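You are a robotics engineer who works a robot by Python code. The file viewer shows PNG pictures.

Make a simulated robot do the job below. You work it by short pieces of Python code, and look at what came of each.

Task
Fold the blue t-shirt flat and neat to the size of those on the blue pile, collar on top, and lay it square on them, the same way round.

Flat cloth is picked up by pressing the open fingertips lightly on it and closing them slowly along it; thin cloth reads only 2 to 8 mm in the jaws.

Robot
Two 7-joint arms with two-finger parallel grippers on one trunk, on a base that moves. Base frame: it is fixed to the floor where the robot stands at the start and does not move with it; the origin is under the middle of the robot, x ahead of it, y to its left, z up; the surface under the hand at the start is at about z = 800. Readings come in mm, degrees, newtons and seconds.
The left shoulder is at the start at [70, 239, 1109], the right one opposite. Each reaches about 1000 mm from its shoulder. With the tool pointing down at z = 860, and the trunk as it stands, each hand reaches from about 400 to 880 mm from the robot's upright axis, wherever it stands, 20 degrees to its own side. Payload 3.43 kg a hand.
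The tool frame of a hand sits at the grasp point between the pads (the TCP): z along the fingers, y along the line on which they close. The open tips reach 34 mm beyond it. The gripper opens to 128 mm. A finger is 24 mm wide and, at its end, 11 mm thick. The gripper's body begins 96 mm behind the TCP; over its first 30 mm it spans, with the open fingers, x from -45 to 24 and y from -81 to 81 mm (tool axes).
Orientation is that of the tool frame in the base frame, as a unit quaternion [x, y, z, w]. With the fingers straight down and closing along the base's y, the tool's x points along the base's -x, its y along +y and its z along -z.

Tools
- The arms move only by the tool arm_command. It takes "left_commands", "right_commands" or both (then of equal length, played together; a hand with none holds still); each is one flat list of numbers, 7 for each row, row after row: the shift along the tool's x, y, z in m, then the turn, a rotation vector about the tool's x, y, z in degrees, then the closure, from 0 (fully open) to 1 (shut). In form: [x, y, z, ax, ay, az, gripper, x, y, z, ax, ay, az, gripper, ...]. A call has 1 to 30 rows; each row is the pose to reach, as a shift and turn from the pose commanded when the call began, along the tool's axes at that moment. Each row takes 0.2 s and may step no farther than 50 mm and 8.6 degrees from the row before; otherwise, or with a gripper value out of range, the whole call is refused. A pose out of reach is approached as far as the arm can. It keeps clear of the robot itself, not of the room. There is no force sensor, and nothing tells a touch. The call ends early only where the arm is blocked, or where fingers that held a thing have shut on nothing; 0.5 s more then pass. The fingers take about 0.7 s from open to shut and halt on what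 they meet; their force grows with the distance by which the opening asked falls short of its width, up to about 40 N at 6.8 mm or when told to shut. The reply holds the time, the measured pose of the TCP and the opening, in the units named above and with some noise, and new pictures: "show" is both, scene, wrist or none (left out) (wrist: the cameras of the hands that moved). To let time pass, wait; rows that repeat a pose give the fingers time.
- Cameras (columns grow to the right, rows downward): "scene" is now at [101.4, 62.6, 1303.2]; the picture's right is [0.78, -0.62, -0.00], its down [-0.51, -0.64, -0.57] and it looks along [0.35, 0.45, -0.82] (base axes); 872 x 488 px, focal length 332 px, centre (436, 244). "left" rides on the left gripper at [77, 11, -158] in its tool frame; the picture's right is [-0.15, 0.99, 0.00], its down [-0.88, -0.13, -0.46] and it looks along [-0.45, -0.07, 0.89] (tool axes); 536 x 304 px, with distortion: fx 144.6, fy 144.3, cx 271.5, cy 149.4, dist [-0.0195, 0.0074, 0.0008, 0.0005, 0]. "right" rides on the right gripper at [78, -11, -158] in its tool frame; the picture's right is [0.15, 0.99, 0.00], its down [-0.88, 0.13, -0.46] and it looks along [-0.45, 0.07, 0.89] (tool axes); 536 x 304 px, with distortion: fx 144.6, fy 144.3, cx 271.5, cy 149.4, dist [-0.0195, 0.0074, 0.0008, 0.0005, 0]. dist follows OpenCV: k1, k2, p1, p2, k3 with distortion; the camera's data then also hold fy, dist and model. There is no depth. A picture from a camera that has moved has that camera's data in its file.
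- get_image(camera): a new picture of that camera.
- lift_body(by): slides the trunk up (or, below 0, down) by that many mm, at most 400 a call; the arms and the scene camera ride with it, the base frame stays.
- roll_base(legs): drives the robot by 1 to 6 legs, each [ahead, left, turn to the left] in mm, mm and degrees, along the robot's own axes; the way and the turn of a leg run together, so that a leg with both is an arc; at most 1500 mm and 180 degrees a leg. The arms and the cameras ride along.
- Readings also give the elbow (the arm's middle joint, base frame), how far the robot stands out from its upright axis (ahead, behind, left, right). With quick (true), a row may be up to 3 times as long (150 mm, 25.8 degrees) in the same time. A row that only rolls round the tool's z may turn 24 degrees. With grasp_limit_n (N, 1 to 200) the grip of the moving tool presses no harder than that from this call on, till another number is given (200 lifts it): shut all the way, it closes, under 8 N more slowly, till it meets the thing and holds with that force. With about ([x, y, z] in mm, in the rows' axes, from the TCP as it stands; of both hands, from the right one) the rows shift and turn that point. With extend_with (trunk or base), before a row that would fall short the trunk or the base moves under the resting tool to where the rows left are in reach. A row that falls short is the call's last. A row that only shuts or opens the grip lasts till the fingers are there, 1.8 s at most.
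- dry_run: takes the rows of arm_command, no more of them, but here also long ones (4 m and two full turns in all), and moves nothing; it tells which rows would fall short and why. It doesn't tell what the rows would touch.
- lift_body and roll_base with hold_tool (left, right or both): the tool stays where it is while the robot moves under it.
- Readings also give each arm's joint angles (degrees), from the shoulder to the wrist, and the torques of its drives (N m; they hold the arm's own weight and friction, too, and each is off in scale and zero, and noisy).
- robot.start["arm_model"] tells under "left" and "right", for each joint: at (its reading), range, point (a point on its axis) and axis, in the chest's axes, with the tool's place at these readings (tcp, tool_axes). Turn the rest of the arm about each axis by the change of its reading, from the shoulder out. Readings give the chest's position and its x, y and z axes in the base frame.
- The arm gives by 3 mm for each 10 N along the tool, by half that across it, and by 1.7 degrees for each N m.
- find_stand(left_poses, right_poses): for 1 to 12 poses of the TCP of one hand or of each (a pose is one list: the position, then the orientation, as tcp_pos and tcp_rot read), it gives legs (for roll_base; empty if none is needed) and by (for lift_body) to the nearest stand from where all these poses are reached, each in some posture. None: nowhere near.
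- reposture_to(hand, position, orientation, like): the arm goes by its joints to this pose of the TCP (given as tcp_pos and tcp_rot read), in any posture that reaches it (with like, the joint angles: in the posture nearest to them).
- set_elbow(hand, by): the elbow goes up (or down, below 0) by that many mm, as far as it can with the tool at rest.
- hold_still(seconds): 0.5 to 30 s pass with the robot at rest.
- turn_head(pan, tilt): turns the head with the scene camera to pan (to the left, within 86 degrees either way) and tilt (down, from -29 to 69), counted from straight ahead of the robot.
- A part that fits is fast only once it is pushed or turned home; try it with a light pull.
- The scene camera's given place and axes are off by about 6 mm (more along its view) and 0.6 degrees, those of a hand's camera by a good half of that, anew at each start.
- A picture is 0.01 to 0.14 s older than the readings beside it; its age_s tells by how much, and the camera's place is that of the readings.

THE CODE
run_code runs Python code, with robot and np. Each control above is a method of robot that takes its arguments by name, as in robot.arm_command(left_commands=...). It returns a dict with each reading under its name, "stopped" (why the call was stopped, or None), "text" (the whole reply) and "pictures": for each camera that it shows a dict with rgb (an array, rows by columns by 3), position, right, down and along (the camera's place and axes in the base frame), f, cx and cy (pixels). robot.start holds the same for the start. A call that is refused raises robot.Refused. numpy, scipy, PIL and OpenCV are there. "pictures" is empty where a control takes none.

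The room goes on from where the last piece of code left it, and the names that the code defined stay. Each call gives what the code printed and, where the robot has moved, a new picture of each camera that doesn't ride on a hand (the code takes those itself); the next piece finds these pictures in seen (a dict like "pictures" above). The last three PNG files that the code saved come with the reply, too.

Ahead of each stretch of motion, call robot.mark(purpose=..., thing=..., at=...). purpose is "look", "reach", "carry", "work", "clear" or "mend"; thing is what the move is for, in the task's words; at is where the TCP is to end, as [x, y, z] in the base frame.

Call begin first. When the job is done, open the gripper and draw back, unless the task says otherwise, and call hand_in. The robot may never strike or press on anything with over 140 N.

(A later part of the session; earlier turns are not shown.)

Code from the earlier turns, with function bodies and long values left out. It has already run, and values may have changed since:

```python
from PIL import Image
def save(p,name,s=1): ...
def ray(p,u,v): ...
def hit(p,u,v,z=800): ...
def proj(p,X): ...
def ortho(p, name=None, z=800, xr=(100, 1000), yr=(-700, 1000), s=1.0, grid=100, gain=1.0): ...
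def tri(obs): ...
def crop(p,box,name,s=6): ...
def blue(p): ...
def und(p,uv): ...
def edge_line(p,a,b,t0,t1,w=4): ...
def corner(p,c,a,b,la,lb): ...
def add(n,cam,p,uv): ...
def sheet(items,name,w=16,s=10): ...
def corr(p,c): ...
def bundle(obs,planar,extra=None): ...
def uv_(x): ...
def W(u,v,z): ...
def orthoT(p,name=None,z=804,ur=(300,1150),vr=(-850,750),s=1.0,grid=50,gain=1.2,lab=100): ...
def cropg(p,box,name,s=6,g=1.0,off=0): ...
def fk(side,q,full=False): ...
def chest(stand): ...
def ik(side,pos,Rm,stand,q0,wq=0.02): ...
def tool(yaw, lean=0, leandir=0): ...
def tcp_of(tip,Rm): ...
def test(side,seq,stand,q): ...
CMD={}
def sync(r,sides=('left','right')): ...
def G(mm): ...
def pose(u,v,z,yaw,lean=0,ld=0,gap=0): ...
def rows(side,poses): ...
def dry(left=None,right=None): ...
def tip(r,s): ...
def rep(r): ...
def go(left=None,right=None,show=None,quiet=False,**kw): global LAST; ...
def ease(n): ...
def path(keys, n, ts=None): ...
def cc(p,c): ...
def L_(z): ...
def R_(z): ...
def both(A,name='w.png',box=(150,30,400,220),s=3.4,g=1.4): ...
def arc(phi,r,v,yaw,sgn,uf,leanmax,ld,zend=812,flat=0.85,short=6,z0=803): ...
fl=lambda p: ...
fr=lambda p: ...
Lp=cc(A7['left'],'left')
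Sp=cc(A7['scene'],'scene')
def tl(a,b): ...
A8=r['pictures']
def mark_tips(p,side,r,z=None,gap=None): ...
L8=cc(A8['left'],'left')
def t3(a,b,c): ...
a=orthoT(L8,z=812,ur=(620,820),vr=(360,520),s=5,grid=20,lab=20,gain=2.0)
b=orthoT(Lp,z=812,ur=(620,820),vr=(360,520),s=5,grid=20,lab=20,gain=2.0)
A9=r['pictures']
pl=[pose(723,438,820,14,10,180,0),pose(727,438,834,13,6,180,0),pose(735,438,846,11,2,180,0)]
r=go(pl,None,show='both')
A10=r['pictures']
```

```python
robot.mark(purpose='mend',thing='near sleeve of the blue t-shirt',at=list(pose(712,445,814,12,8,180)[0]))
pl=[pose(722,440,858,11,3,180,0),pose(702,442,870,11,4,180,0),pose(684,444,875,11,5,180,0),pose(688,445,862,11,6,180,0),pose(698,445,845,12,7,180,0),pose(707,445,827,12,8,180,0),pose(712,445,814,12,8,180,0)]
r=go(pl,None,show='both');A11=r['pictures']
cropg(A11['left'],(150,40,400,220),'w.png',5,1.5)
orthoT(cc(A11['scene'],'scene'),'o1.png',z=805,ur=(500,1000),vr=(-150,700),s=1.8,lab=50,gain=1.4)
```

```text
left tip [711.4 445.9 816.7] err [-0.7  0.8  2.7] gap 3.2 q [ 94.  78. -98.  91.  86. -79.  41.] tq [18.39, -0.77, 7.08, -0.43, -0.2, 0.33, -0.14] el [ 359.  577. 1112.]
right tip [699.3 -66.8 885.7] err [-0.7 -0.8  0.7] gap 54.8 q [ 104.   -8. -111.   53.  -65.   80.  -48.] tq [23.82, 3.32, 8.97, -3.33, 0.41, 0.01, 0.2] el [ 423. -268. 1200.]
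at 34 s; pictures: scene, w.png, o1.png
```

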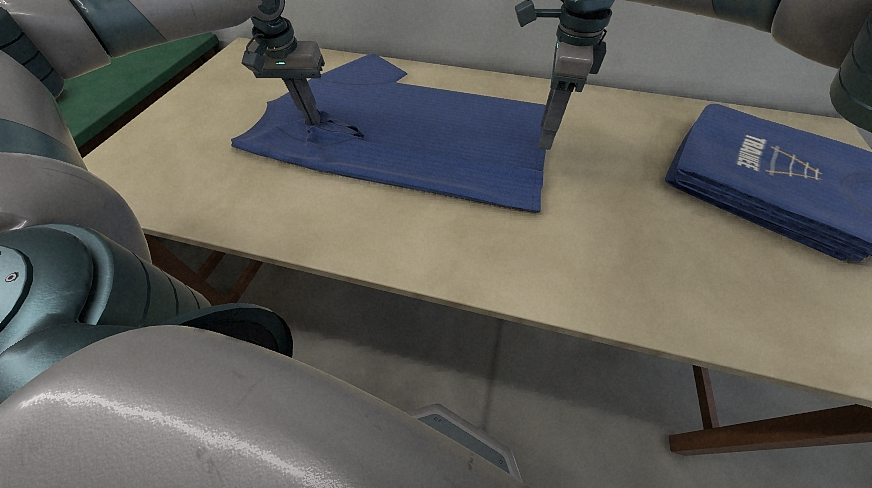

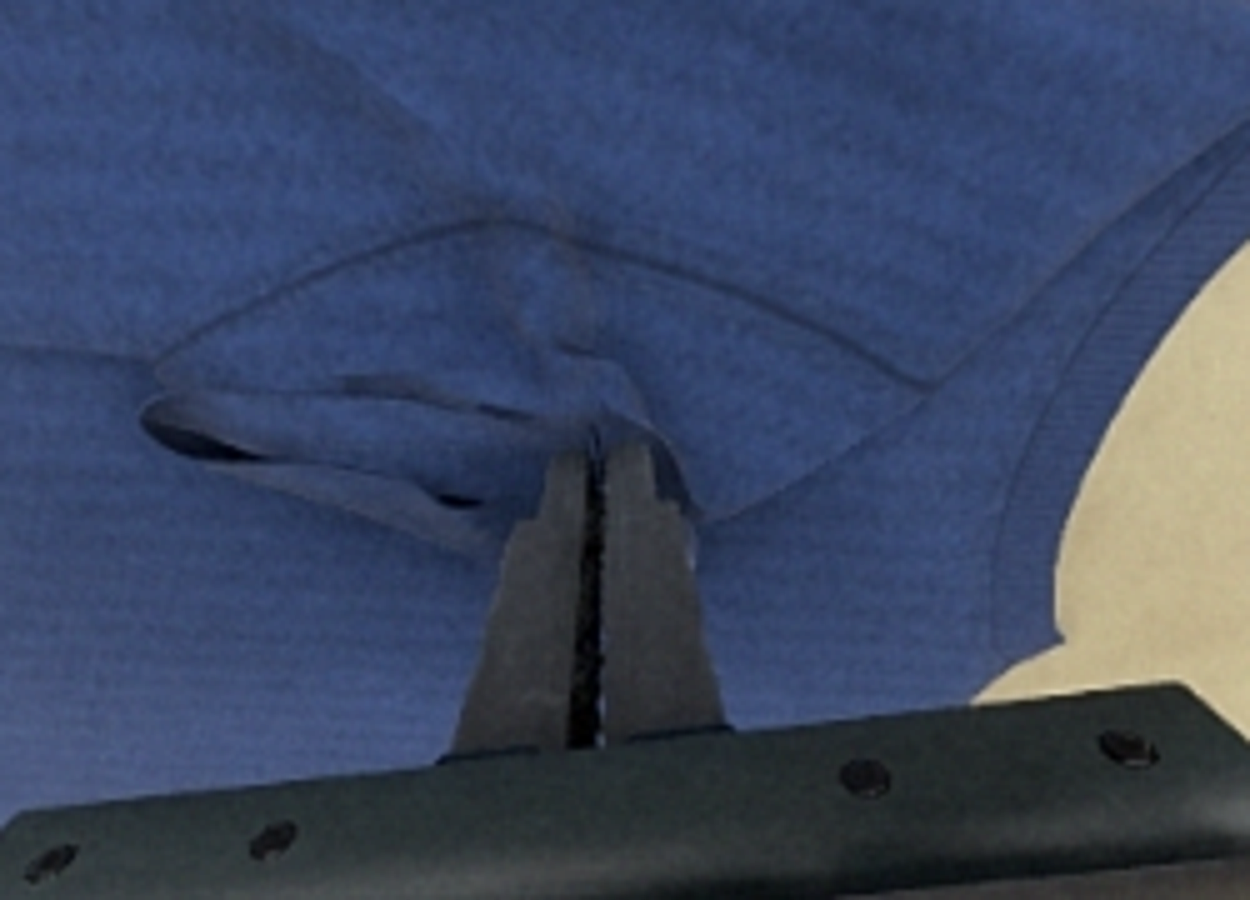

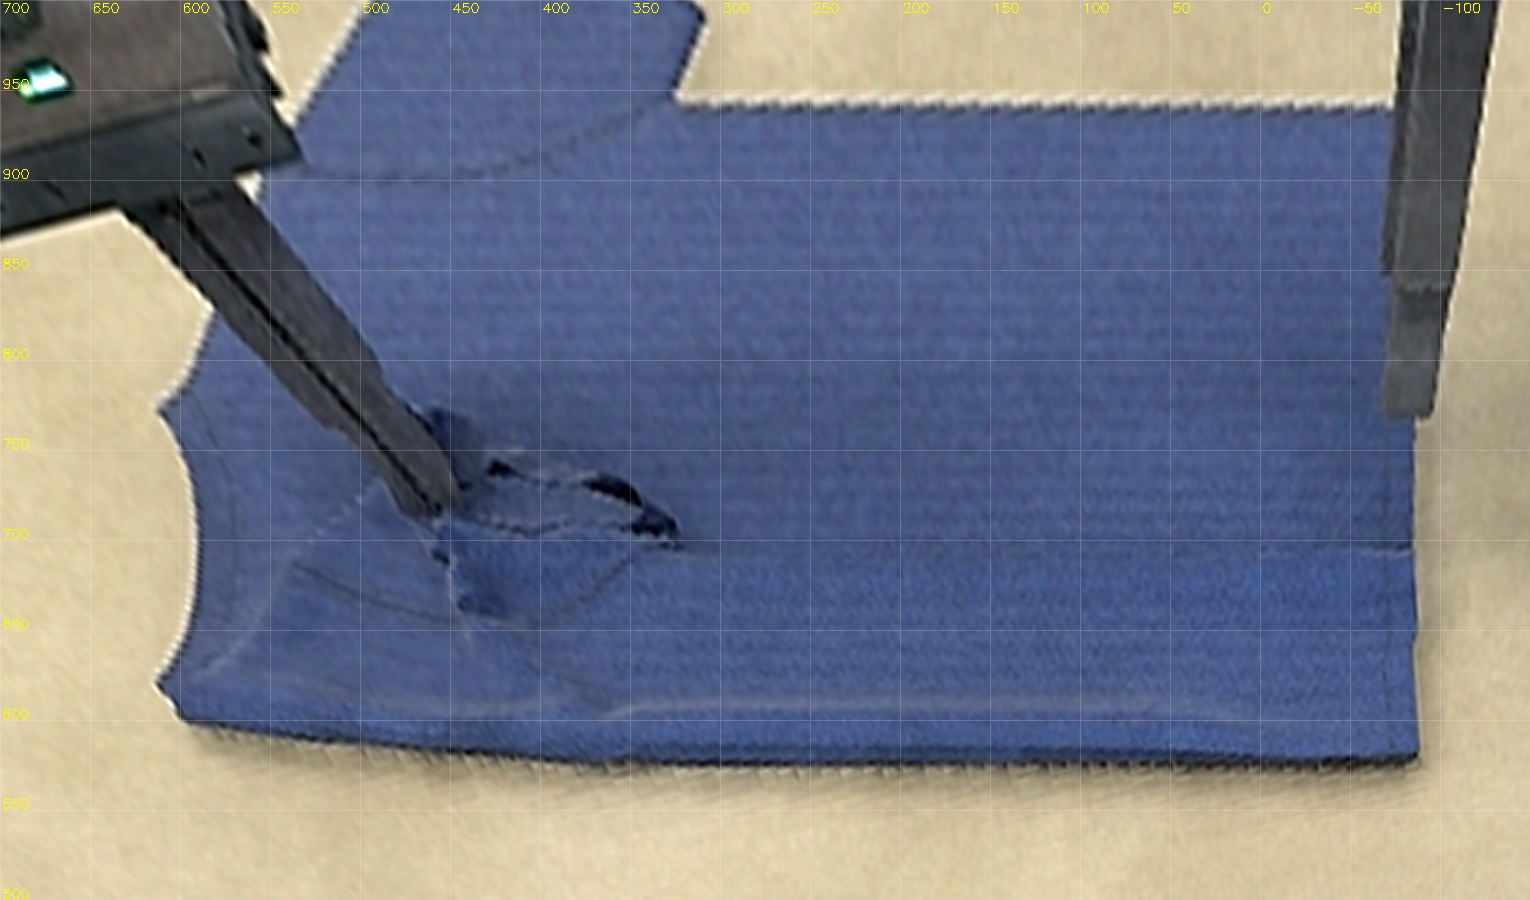

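```python
robot.mark(purpose='mend',thing='tip of the near sleeve',at=list(pose(728,446,819,12,8,180)[0]))
pl=[pose(720,446,815,12,8,180,0),pose(728,446,816,12,8,180,0),pose(728,446,817,12,8,180,20),pose(728,446,819,12,8,180,20)]
r=go(pl,None,show='both');A12=r['pictures']
cropg(A12['left'],(190,70,350,190),'w.png',8,1.9)
cropg(A12['scene'],(260,80,400,160),'c1.png',10,1.6)
```

```text
left tip [727.7 446.4 821.3] err [-0.3  0.2  2.3] gap 20.2 q [ 94.  76. -98.  88.  87. -79.  40.] tq [20.68, -1.12, 7.11, -1.45, -0.06, 0.18, -0.14] el [ 371.  568. 1113.]
right tip [699.3 -66.8 885.6] err [-0.7 -0.8  0.6] gap 54.8 q [ 104.   -8. -111.   53.  -65.   80.  -48.] tq [23.66, 2.9, 8.25, -2.97, 0.56, -0.01, 0.26] el [ 423. -268. 1200.]
at 36 s; pictures: scene, w.png, c1.png
```

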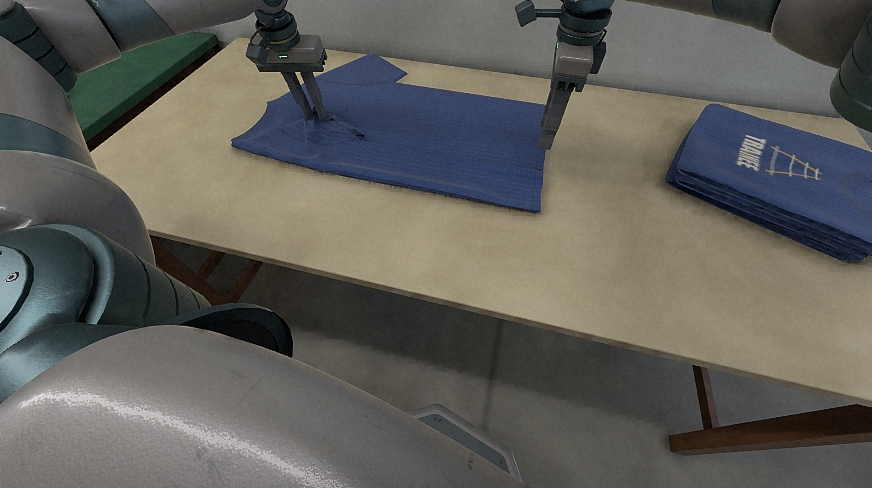

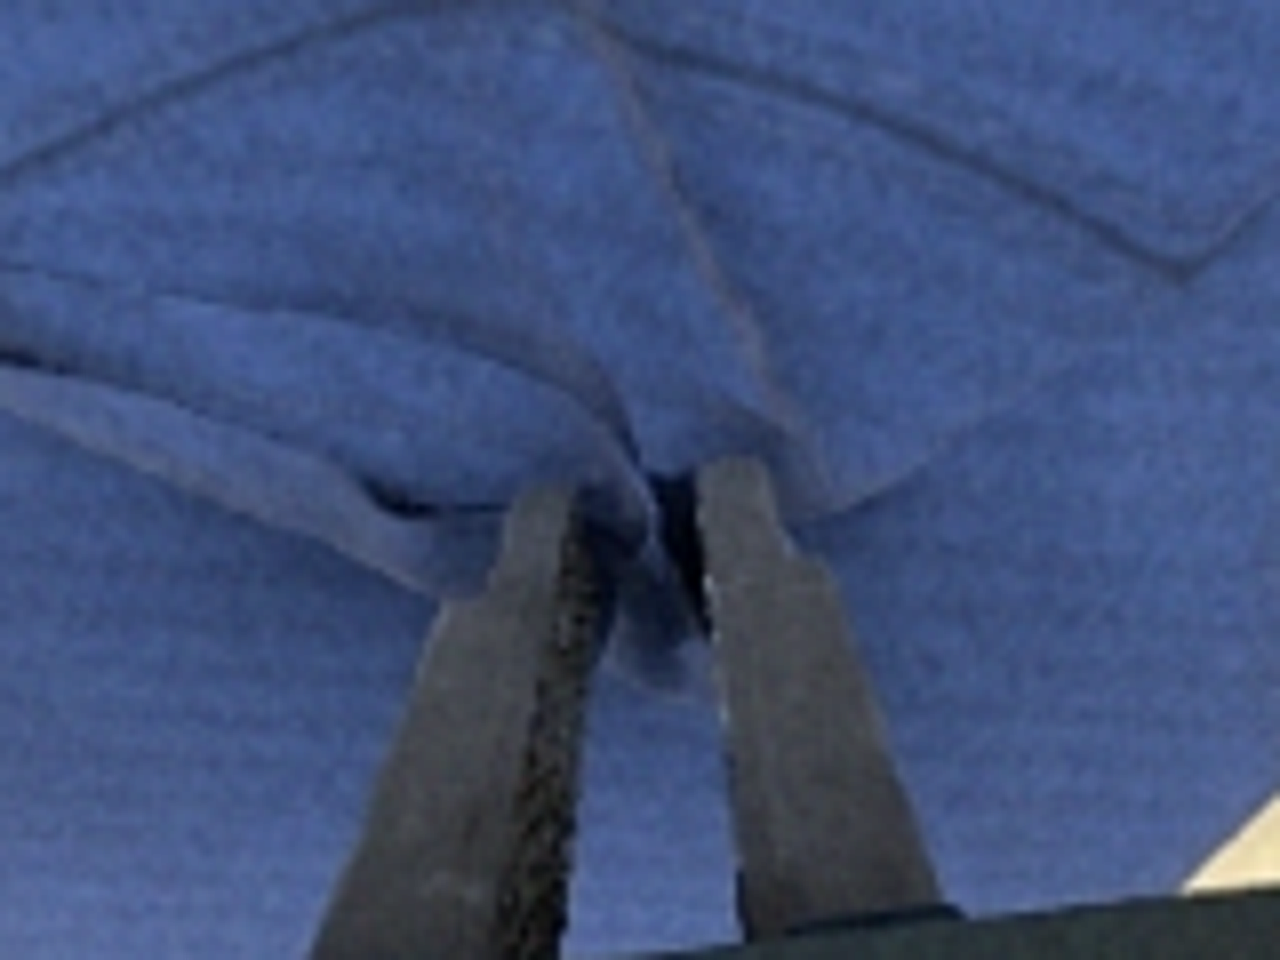

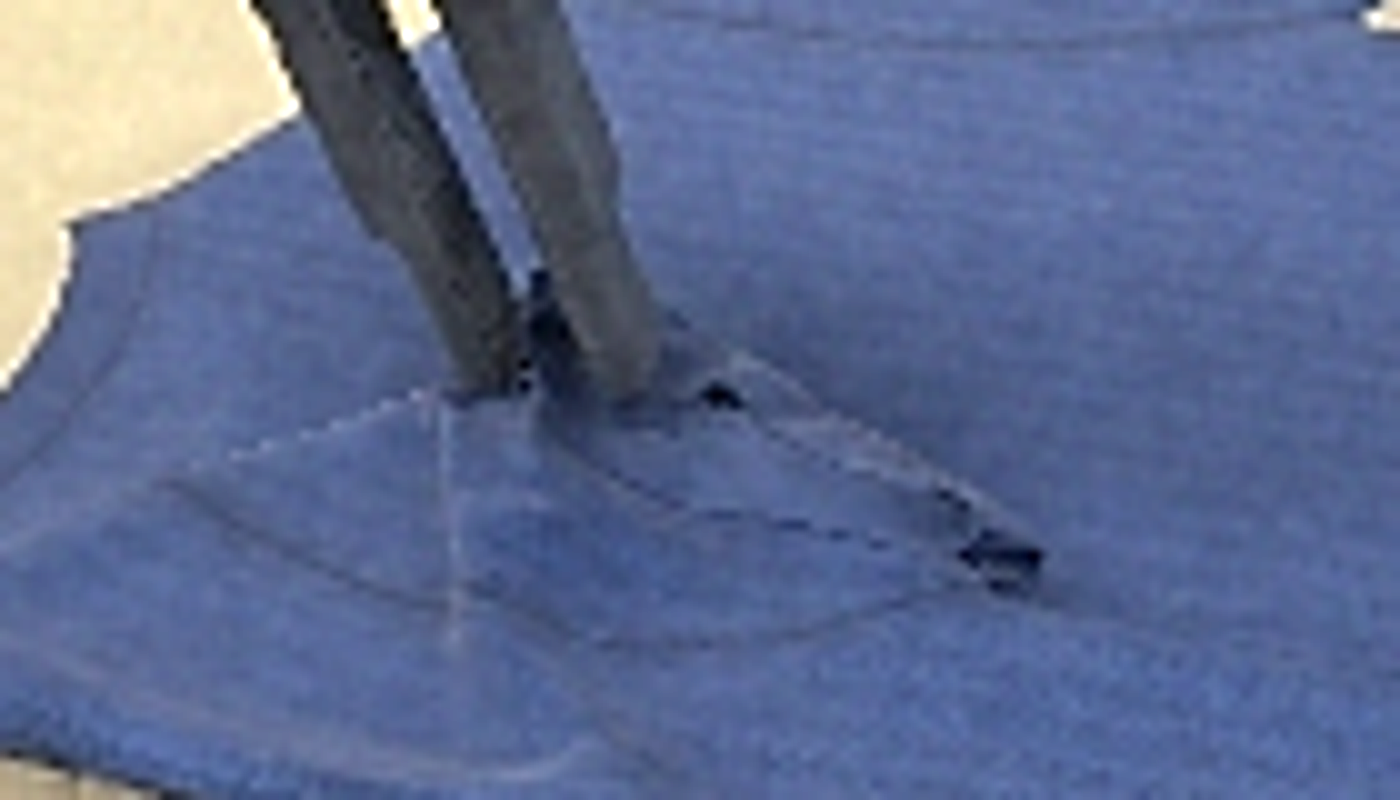

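```python
L12=cc(A12['left'],'left');S12=cc(A12['scene'],'scene')
for a,b in [((700,635),(540,275)),((655,515),(528,365)),((600,420),(545,440)),((375,488),(712,390)),((790,410),(443,430))]:
    Xx,e=tri([(L12,190+a[0]/8-.5,70+a[1]/8-.5),(S12,260+b[0]/10-.5,80+b[1]/10-.5)]);print(uv_(Xx).round(),e)
```

```text
[739. 455. 837.] [array([-0. ,  0.1]), array([-0.,  0.])]
[717. 447. 831.] [array([ 1. , -1.4]), array([ 0.7, -0.7])]
[704. 438. 822.] [array([ 1.6, -2. ]), array([ 1.1, -0.9])]
[715. 401. 833.] [array([ 0.3, -0.6]), array([ 0.2, -0.3])]
[705. 469. 817.] [array([ 0.4, -0.4]), array([ 0.3, -0.2])]
at 36 s; pictures: none, as the robot has not moved
```

```python
robot.mark(purpose='mend',thing='tip of the near sleeve',at=list(pose(735,450,862,10,4,180)[0]))
pl=[pose(727,448,819,12,8,180,12),pose(727,450,819,12,8,180,0),pose(727,450,819,12,8,180,0),pose(727,450,819,12,8,180,0),pose(728,450,828,12,7,180,0),pose(731,450,845,11,5,180,0),pose(735,450,862,10,4,180,0)]
r=go(pl,None,show='both');A13=r['pictures']
cropg(A13['left'],(150,40,400,220),'w.png',5,1.7)
cropg(A13['scene'],(200,60,450,200),'c1.png',6,1.4)
```

```text
left tip [733.7 450.6 864.3] err [-1.3  0.5  2.3] gap 2.7 q [ 97.  73. -95.  82.  90. -88.  34.] tq [22.39, -2.68, 6.92, -1.46, -0.27, 0.11, -0.22] el [ 389.  556. 1125.]
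right tip [699.1 -66.7 885.6] err [-0.9 -0.6  0.6] gap 54.8 q [ 104.   -8. -111.   53.  -65.   80.  -48.] tq [25.06, 3.95, 8.7, -2.81, 0.56, -0.02, 0.01] el [ 423. -268. 1200.]
at 38 s; pictures: scene, w.png, c1.png
```

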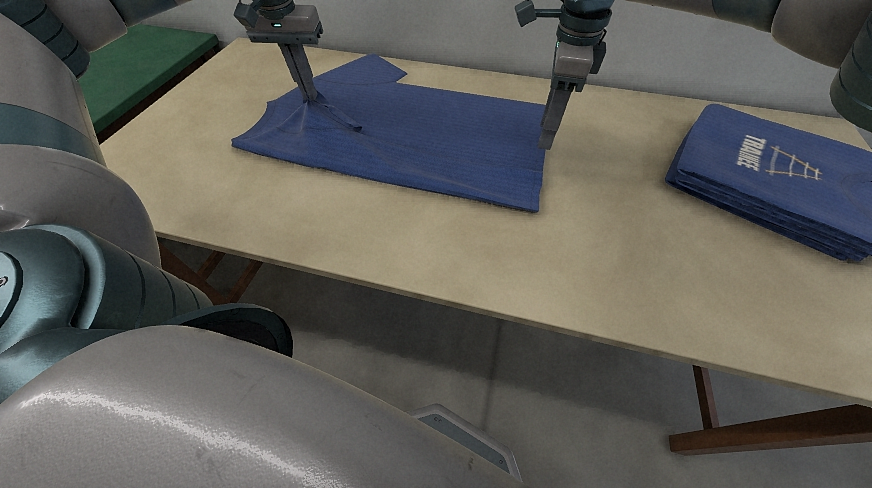

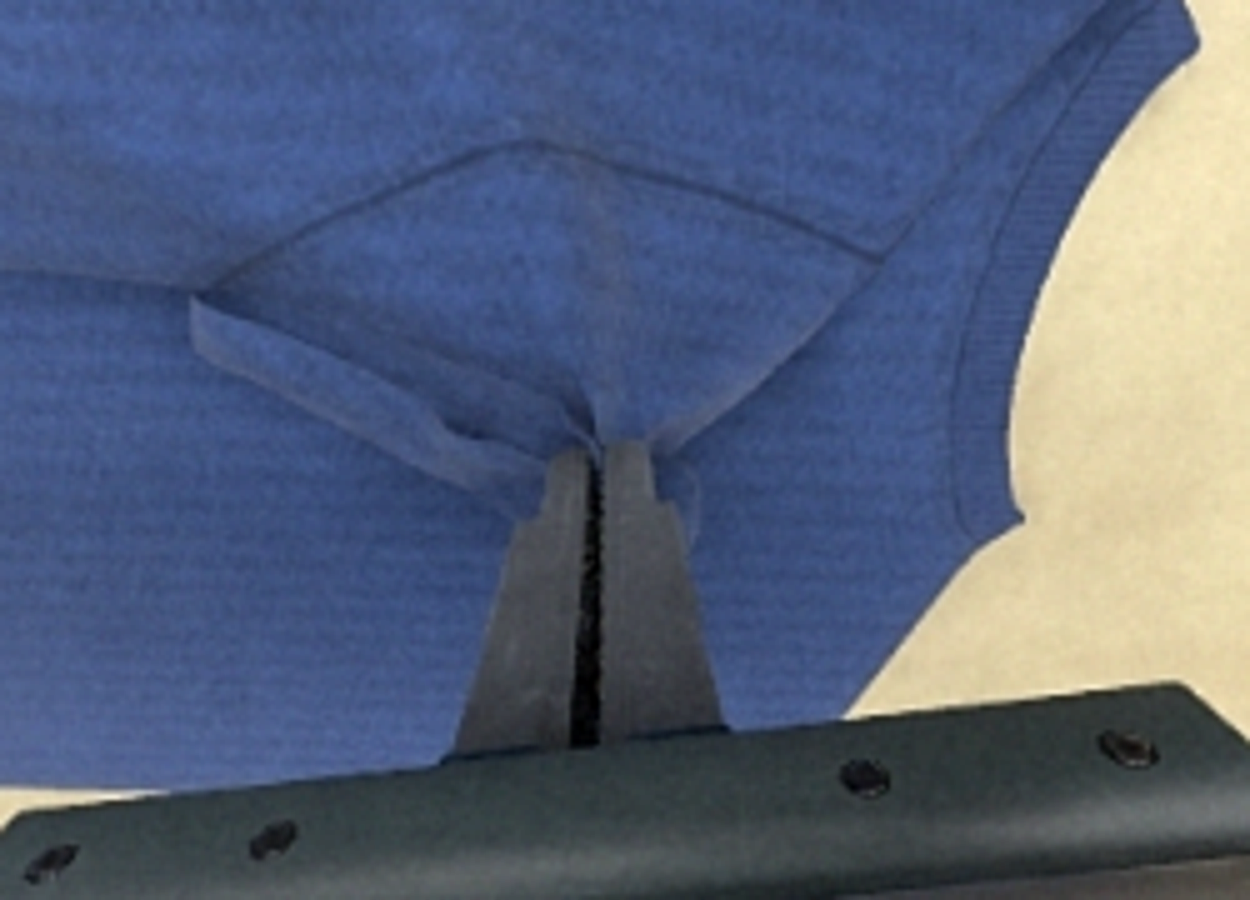

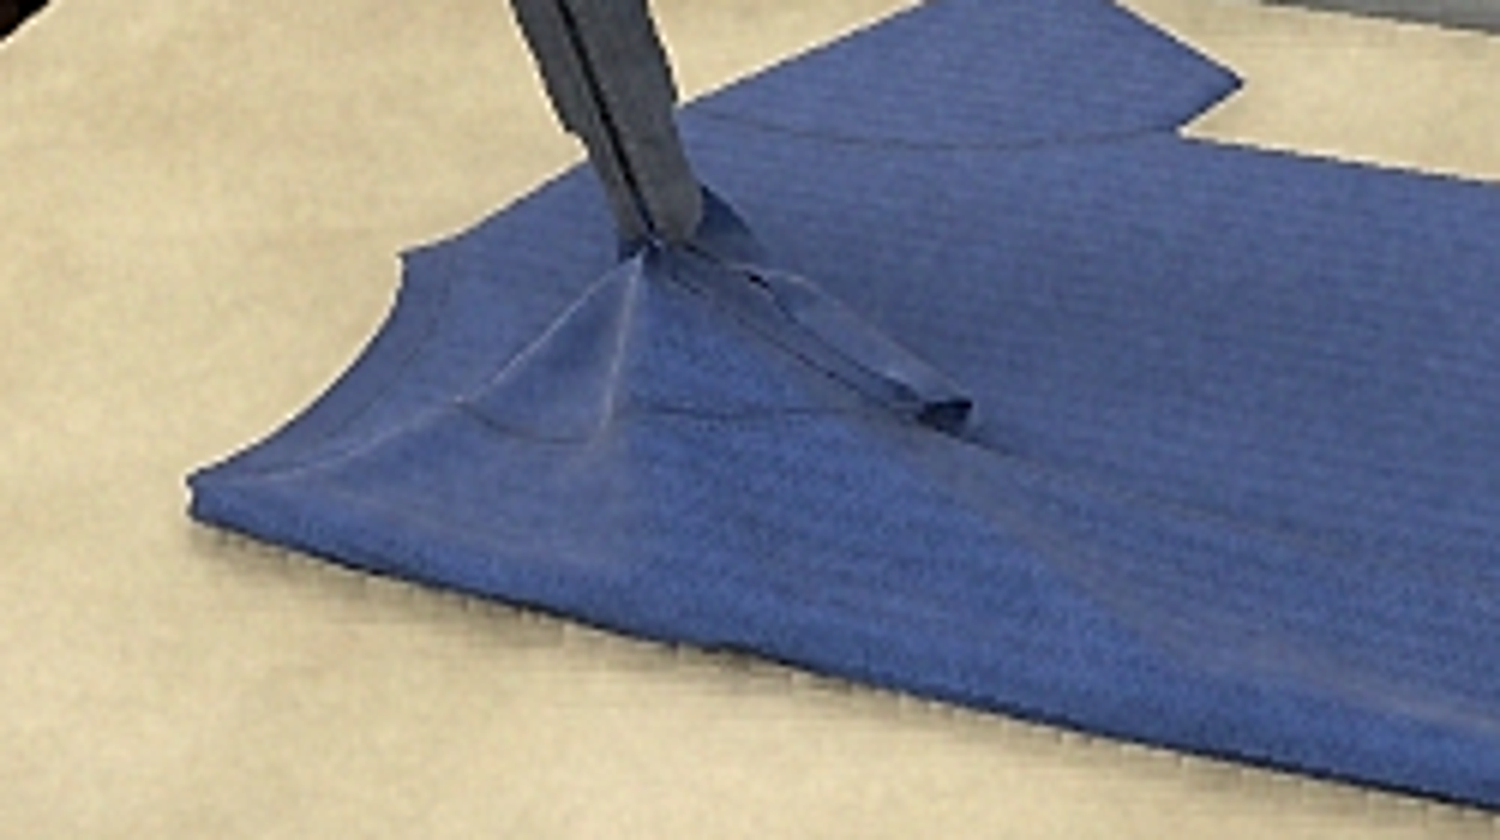

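```python
L13=cc(A13['left'],'left');S13=cc(A13['scene'],'scene')
t0=tip(r,'left')
for n,a,b in [('seam ridge',(570,152),(603,432)),('seam top',(880,262),(455,402)),('pit',(200,297),(945,425)),('loop end',(195,345),(970,402))]:
    Xx,e=tri([(L13,150+a[0]/5-.5,40+a[1]/5-.5),(S13,200+b[0]/6-.5,60+b[1]/6-.5)]);print(n,uv_(Xx).round(),e,np.linalg.norm(uv_(Xx)-t0).round())
# average several pictures for less grain
def avg(c,n=6):
    ps=[robot.get_image(camera=c)['pictures'][c] for i in range(n)]
    p=dict(ps[-1]);p['rgb']=np.mean([q['rgb'] for q in ps],0).astype(np.uint8);return p
La=avg('left');Sa=avg('scene');Ra=avg('right')
cropg(La,(180,80,320,170),'w.png',10,3.0,20)
cropg(Sa,(270,80,380,145),'c1.png',13,2.5,20)
cropg(Ra,(200,0,400,110),'c2.png',7,2.0,10)
```

```text
seam ridge [651. 441. 836.] [array([ 1.6, -1.6]), array([ 1.3, -0.4])] 88.0
seam top [682. 534. 809.] [array([-0.3,  0.2]), array([-0.2,  0. ])] 113.0
pit [693. 329. 829.] [array([ 0., -0.]), array([ 0., -0.])] 133.0
loop end [707. 325. 830.] [array([ 0.1, -0.1]), array([ 0. , -0.1])] 133.0
at 40 s; pictures: w.png, c1.png, c2.png
```

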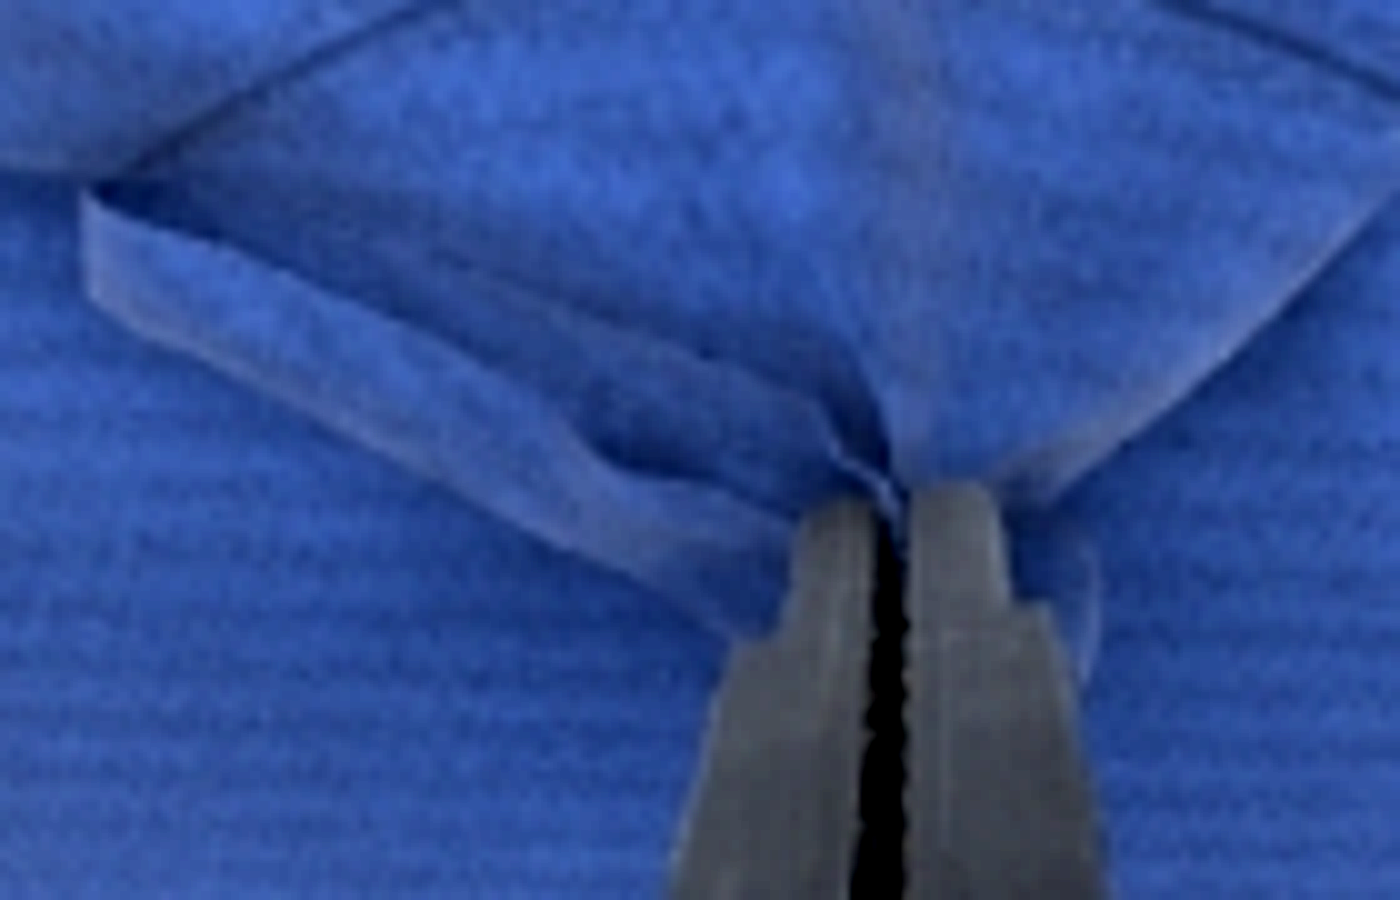

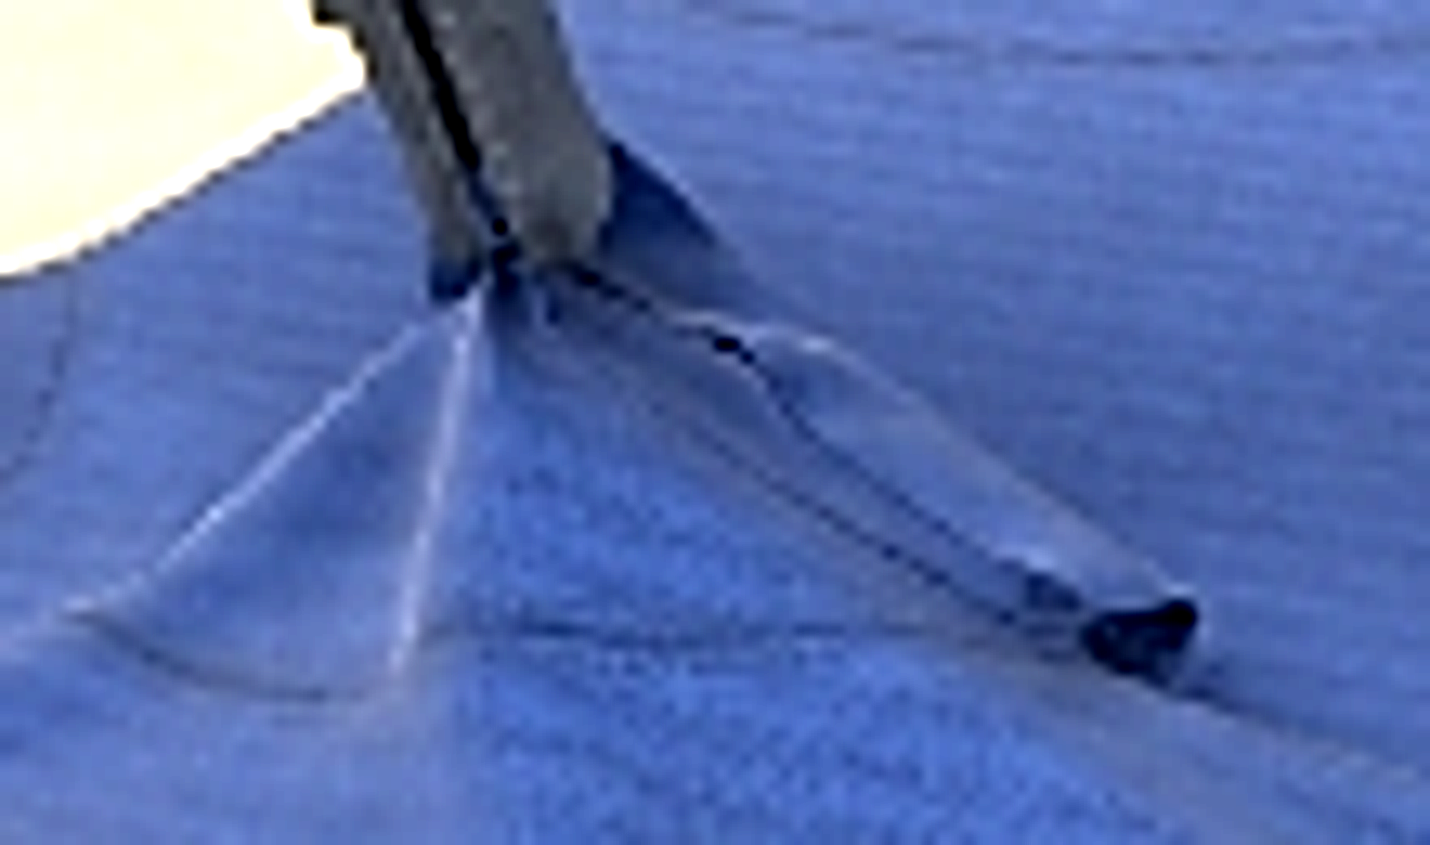

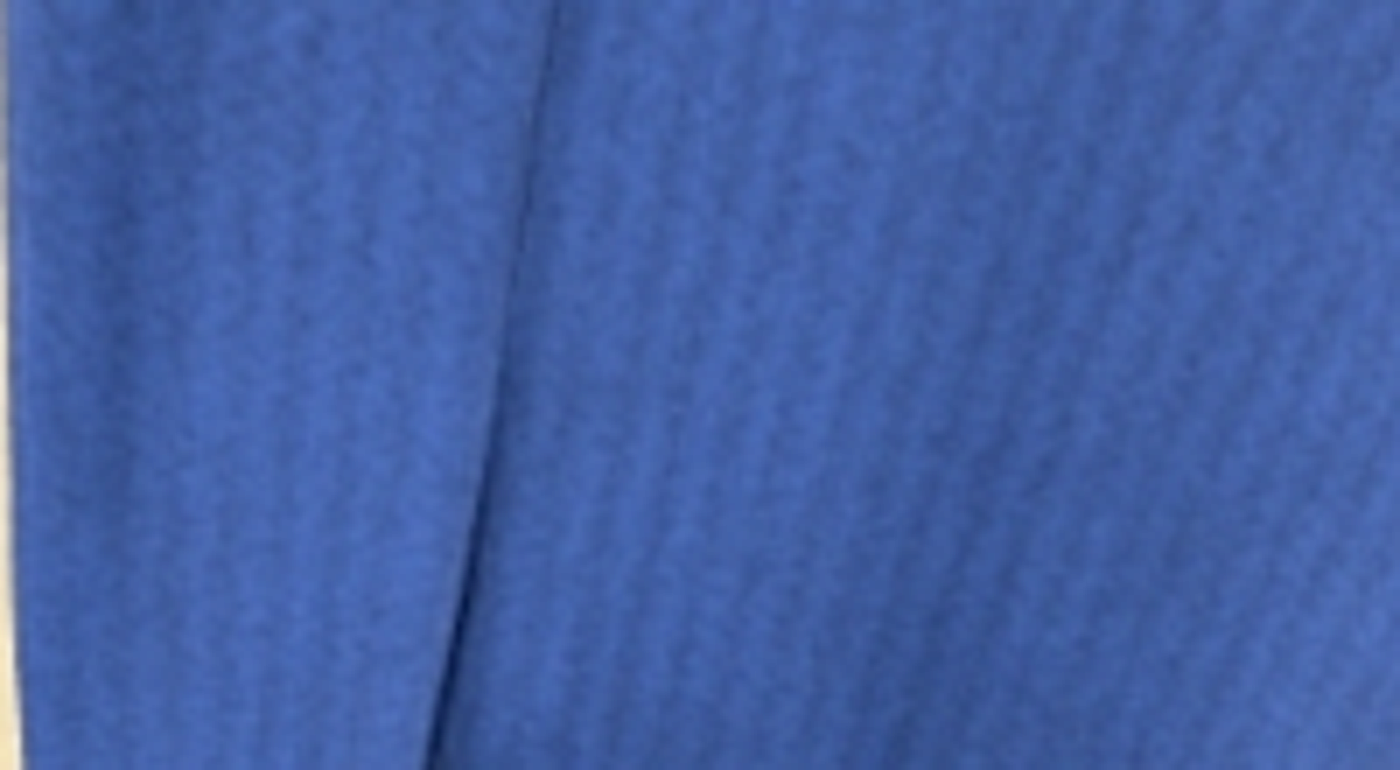

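```python
robot.mark(purpose='mend',thing='near shoulder fold of the blue t-shirt',at=list(pose(540,442,935,5,8,180)[0]))
keys=[CMD['left'],pose(680,446,908,9,4,180,0),pose(610,443,938,7,6,180,0),pose(540,442,938,5,8,180,0)]
pl=path(keys,9)
r=go(pl,None,show='both');A14=r['pictures']
cropg(A14['left'],(100,0,450,220),'w.png',4,1.7)
cropg(A14['scene'],(150,40,650,300),'c1.png',3,1.4)
```

```text
left tip [539.4 442.  939.6] err [-0.6 -0.1  1.6] gap 2.7 q [ 104.   95.  -84.  120.   93. -101.   46.] tq [9.64, -4.18, 6.51, -1.87, -0.04, 0.16, -0.24] el [ 237.  629. 1105.]
right tip [699.7 -66.4 885.6] err [-0.3 -0.4  0.6] gap 54.8 q [ 104.   -9. -111.   53.  -64.   81.  -49.] tq [24.88, 3.47, 9.07, -4.29, 0.67, 0.06, 0.02] el [ 424. -266. 1197.]
at 43 s; pictures: scene, w.png, c1.png
```

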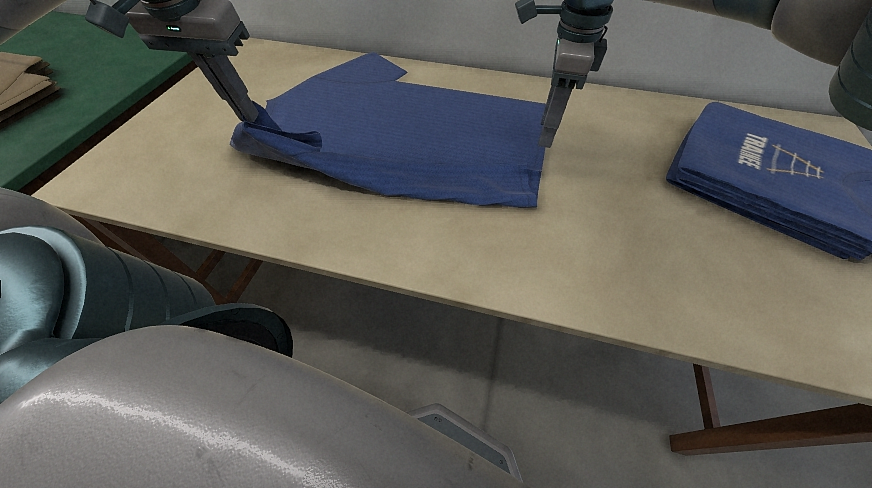

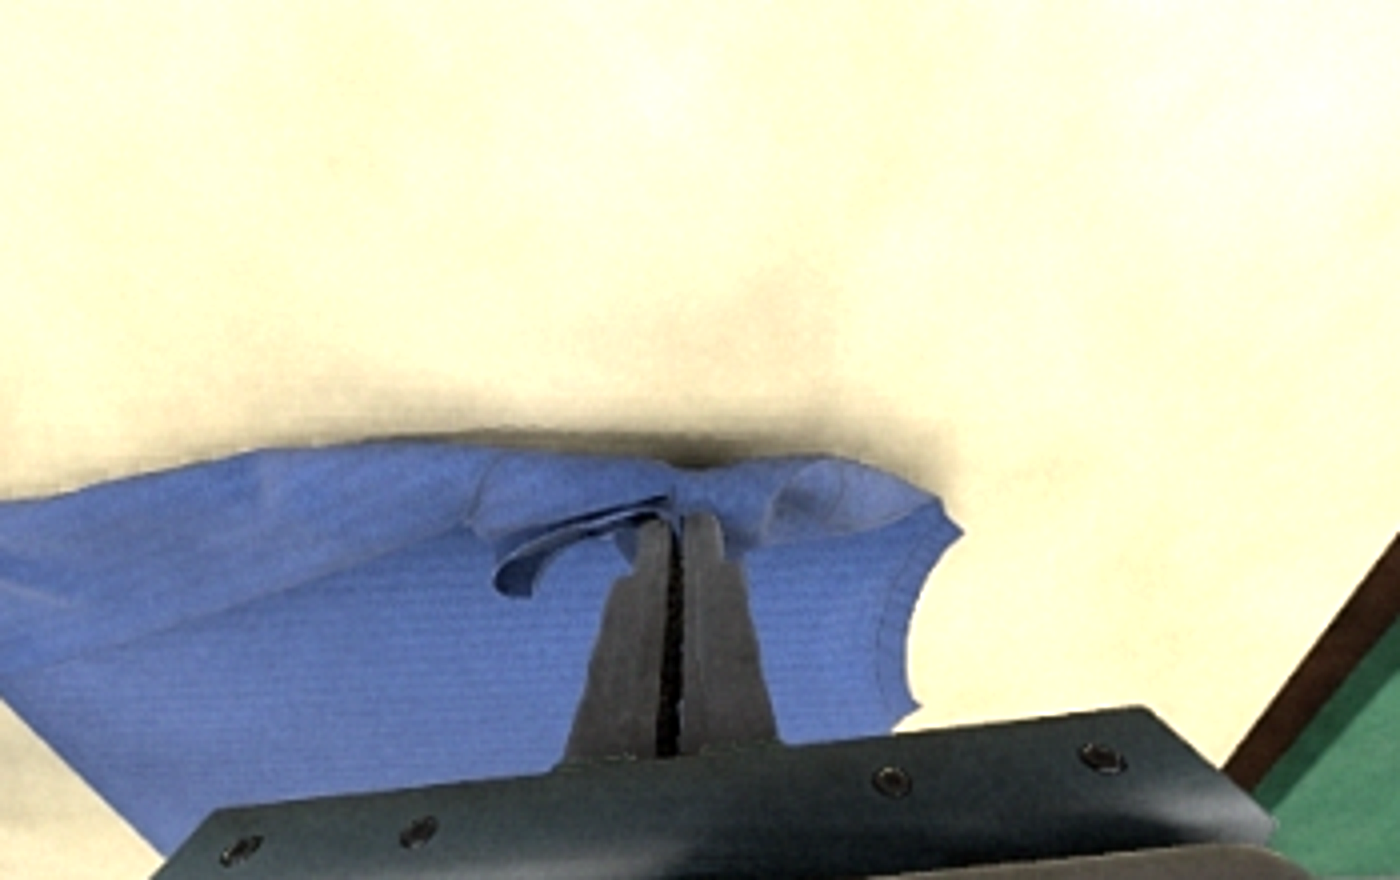

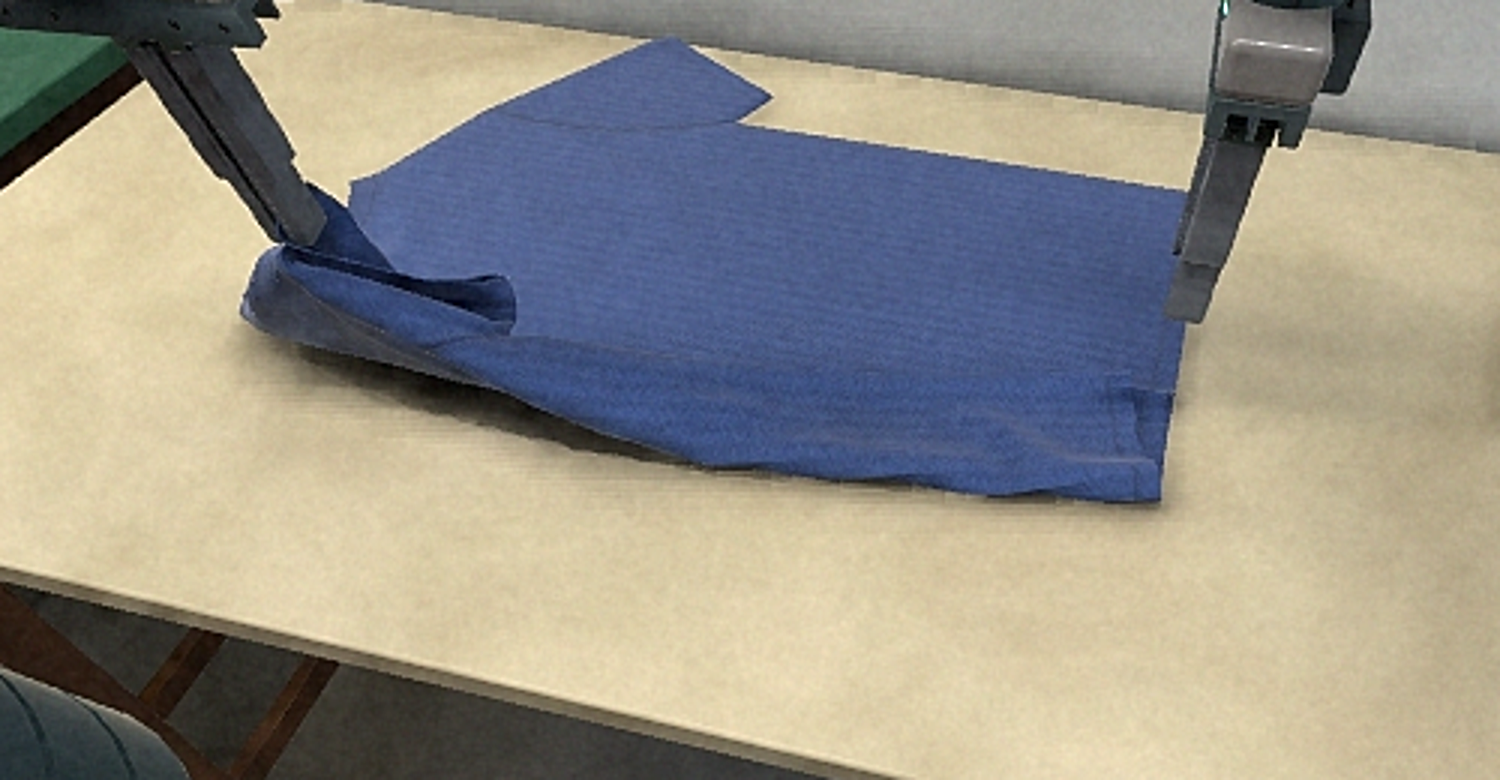

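```python
R14=cc(A14['right'],'right');S14=cc(A14['scene'],'scene');L14=cc(A14['left'],'left')
Rb=cc(avg('right',4),'right')
a=orthoT(Rb,z=808,ur=(540,780),vr=(-120,120),s=3.4,grid=20,lab=20,gain=1.8);b=orthoT(S14,z=808,ur=(540,780),vr=(-120,120),s=3.4,grid=20,lab=20,gain=1.7)
Image.fromarray(np.hstack([a,b])).save('o1.png')
orthoT(L14,'o2.png',z=804,ur=(480,900),vr=(-120,680),s=2,grid=20,lab=40,gain=1.3)
cropg(Rb,(130,0,330,150),'w.png',6,2.0,10)
```

```text
Traceback (most recent call last):
  File "code31", line 2, in <module>
    R14=cc(A14['right'],'right');S14=cc(A14['scene'],'scene');L14=cc(A14['left'],'left')
           ~~~^^^^^^^^^
KeyError: 'right'
at 43 s; pictures: none, as the robot has not moved
```

```python
S14=cc(A14['scene'],'scene');L14=cc(A14['left'],'left')
Rb=cc(avg('right',4),'right')
a=orthoT(Rb,z=808,ur=(540,780),vr=(-120,120),s=3.4,grid=20,lab=20,gain=1.8);b=orthoT(S14,z=808,ur=(540,780),vr=(-120,120),s=3.4,grid=20,lab=20,gain=1.7)
Image.fromarray(np.hstack([a,b])).save('o1.png')
orthoT(L14,'o2.png',z=804,ur=(480,900),vr=(-120,680),s=2,grid=20,lab=40,gain=1.3)
cropg(Rb,(130,0,330,150),'w.png',6,2.0,10)
```

```text
at 43 s; pictures: o1.png, o2.png, w.png
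```

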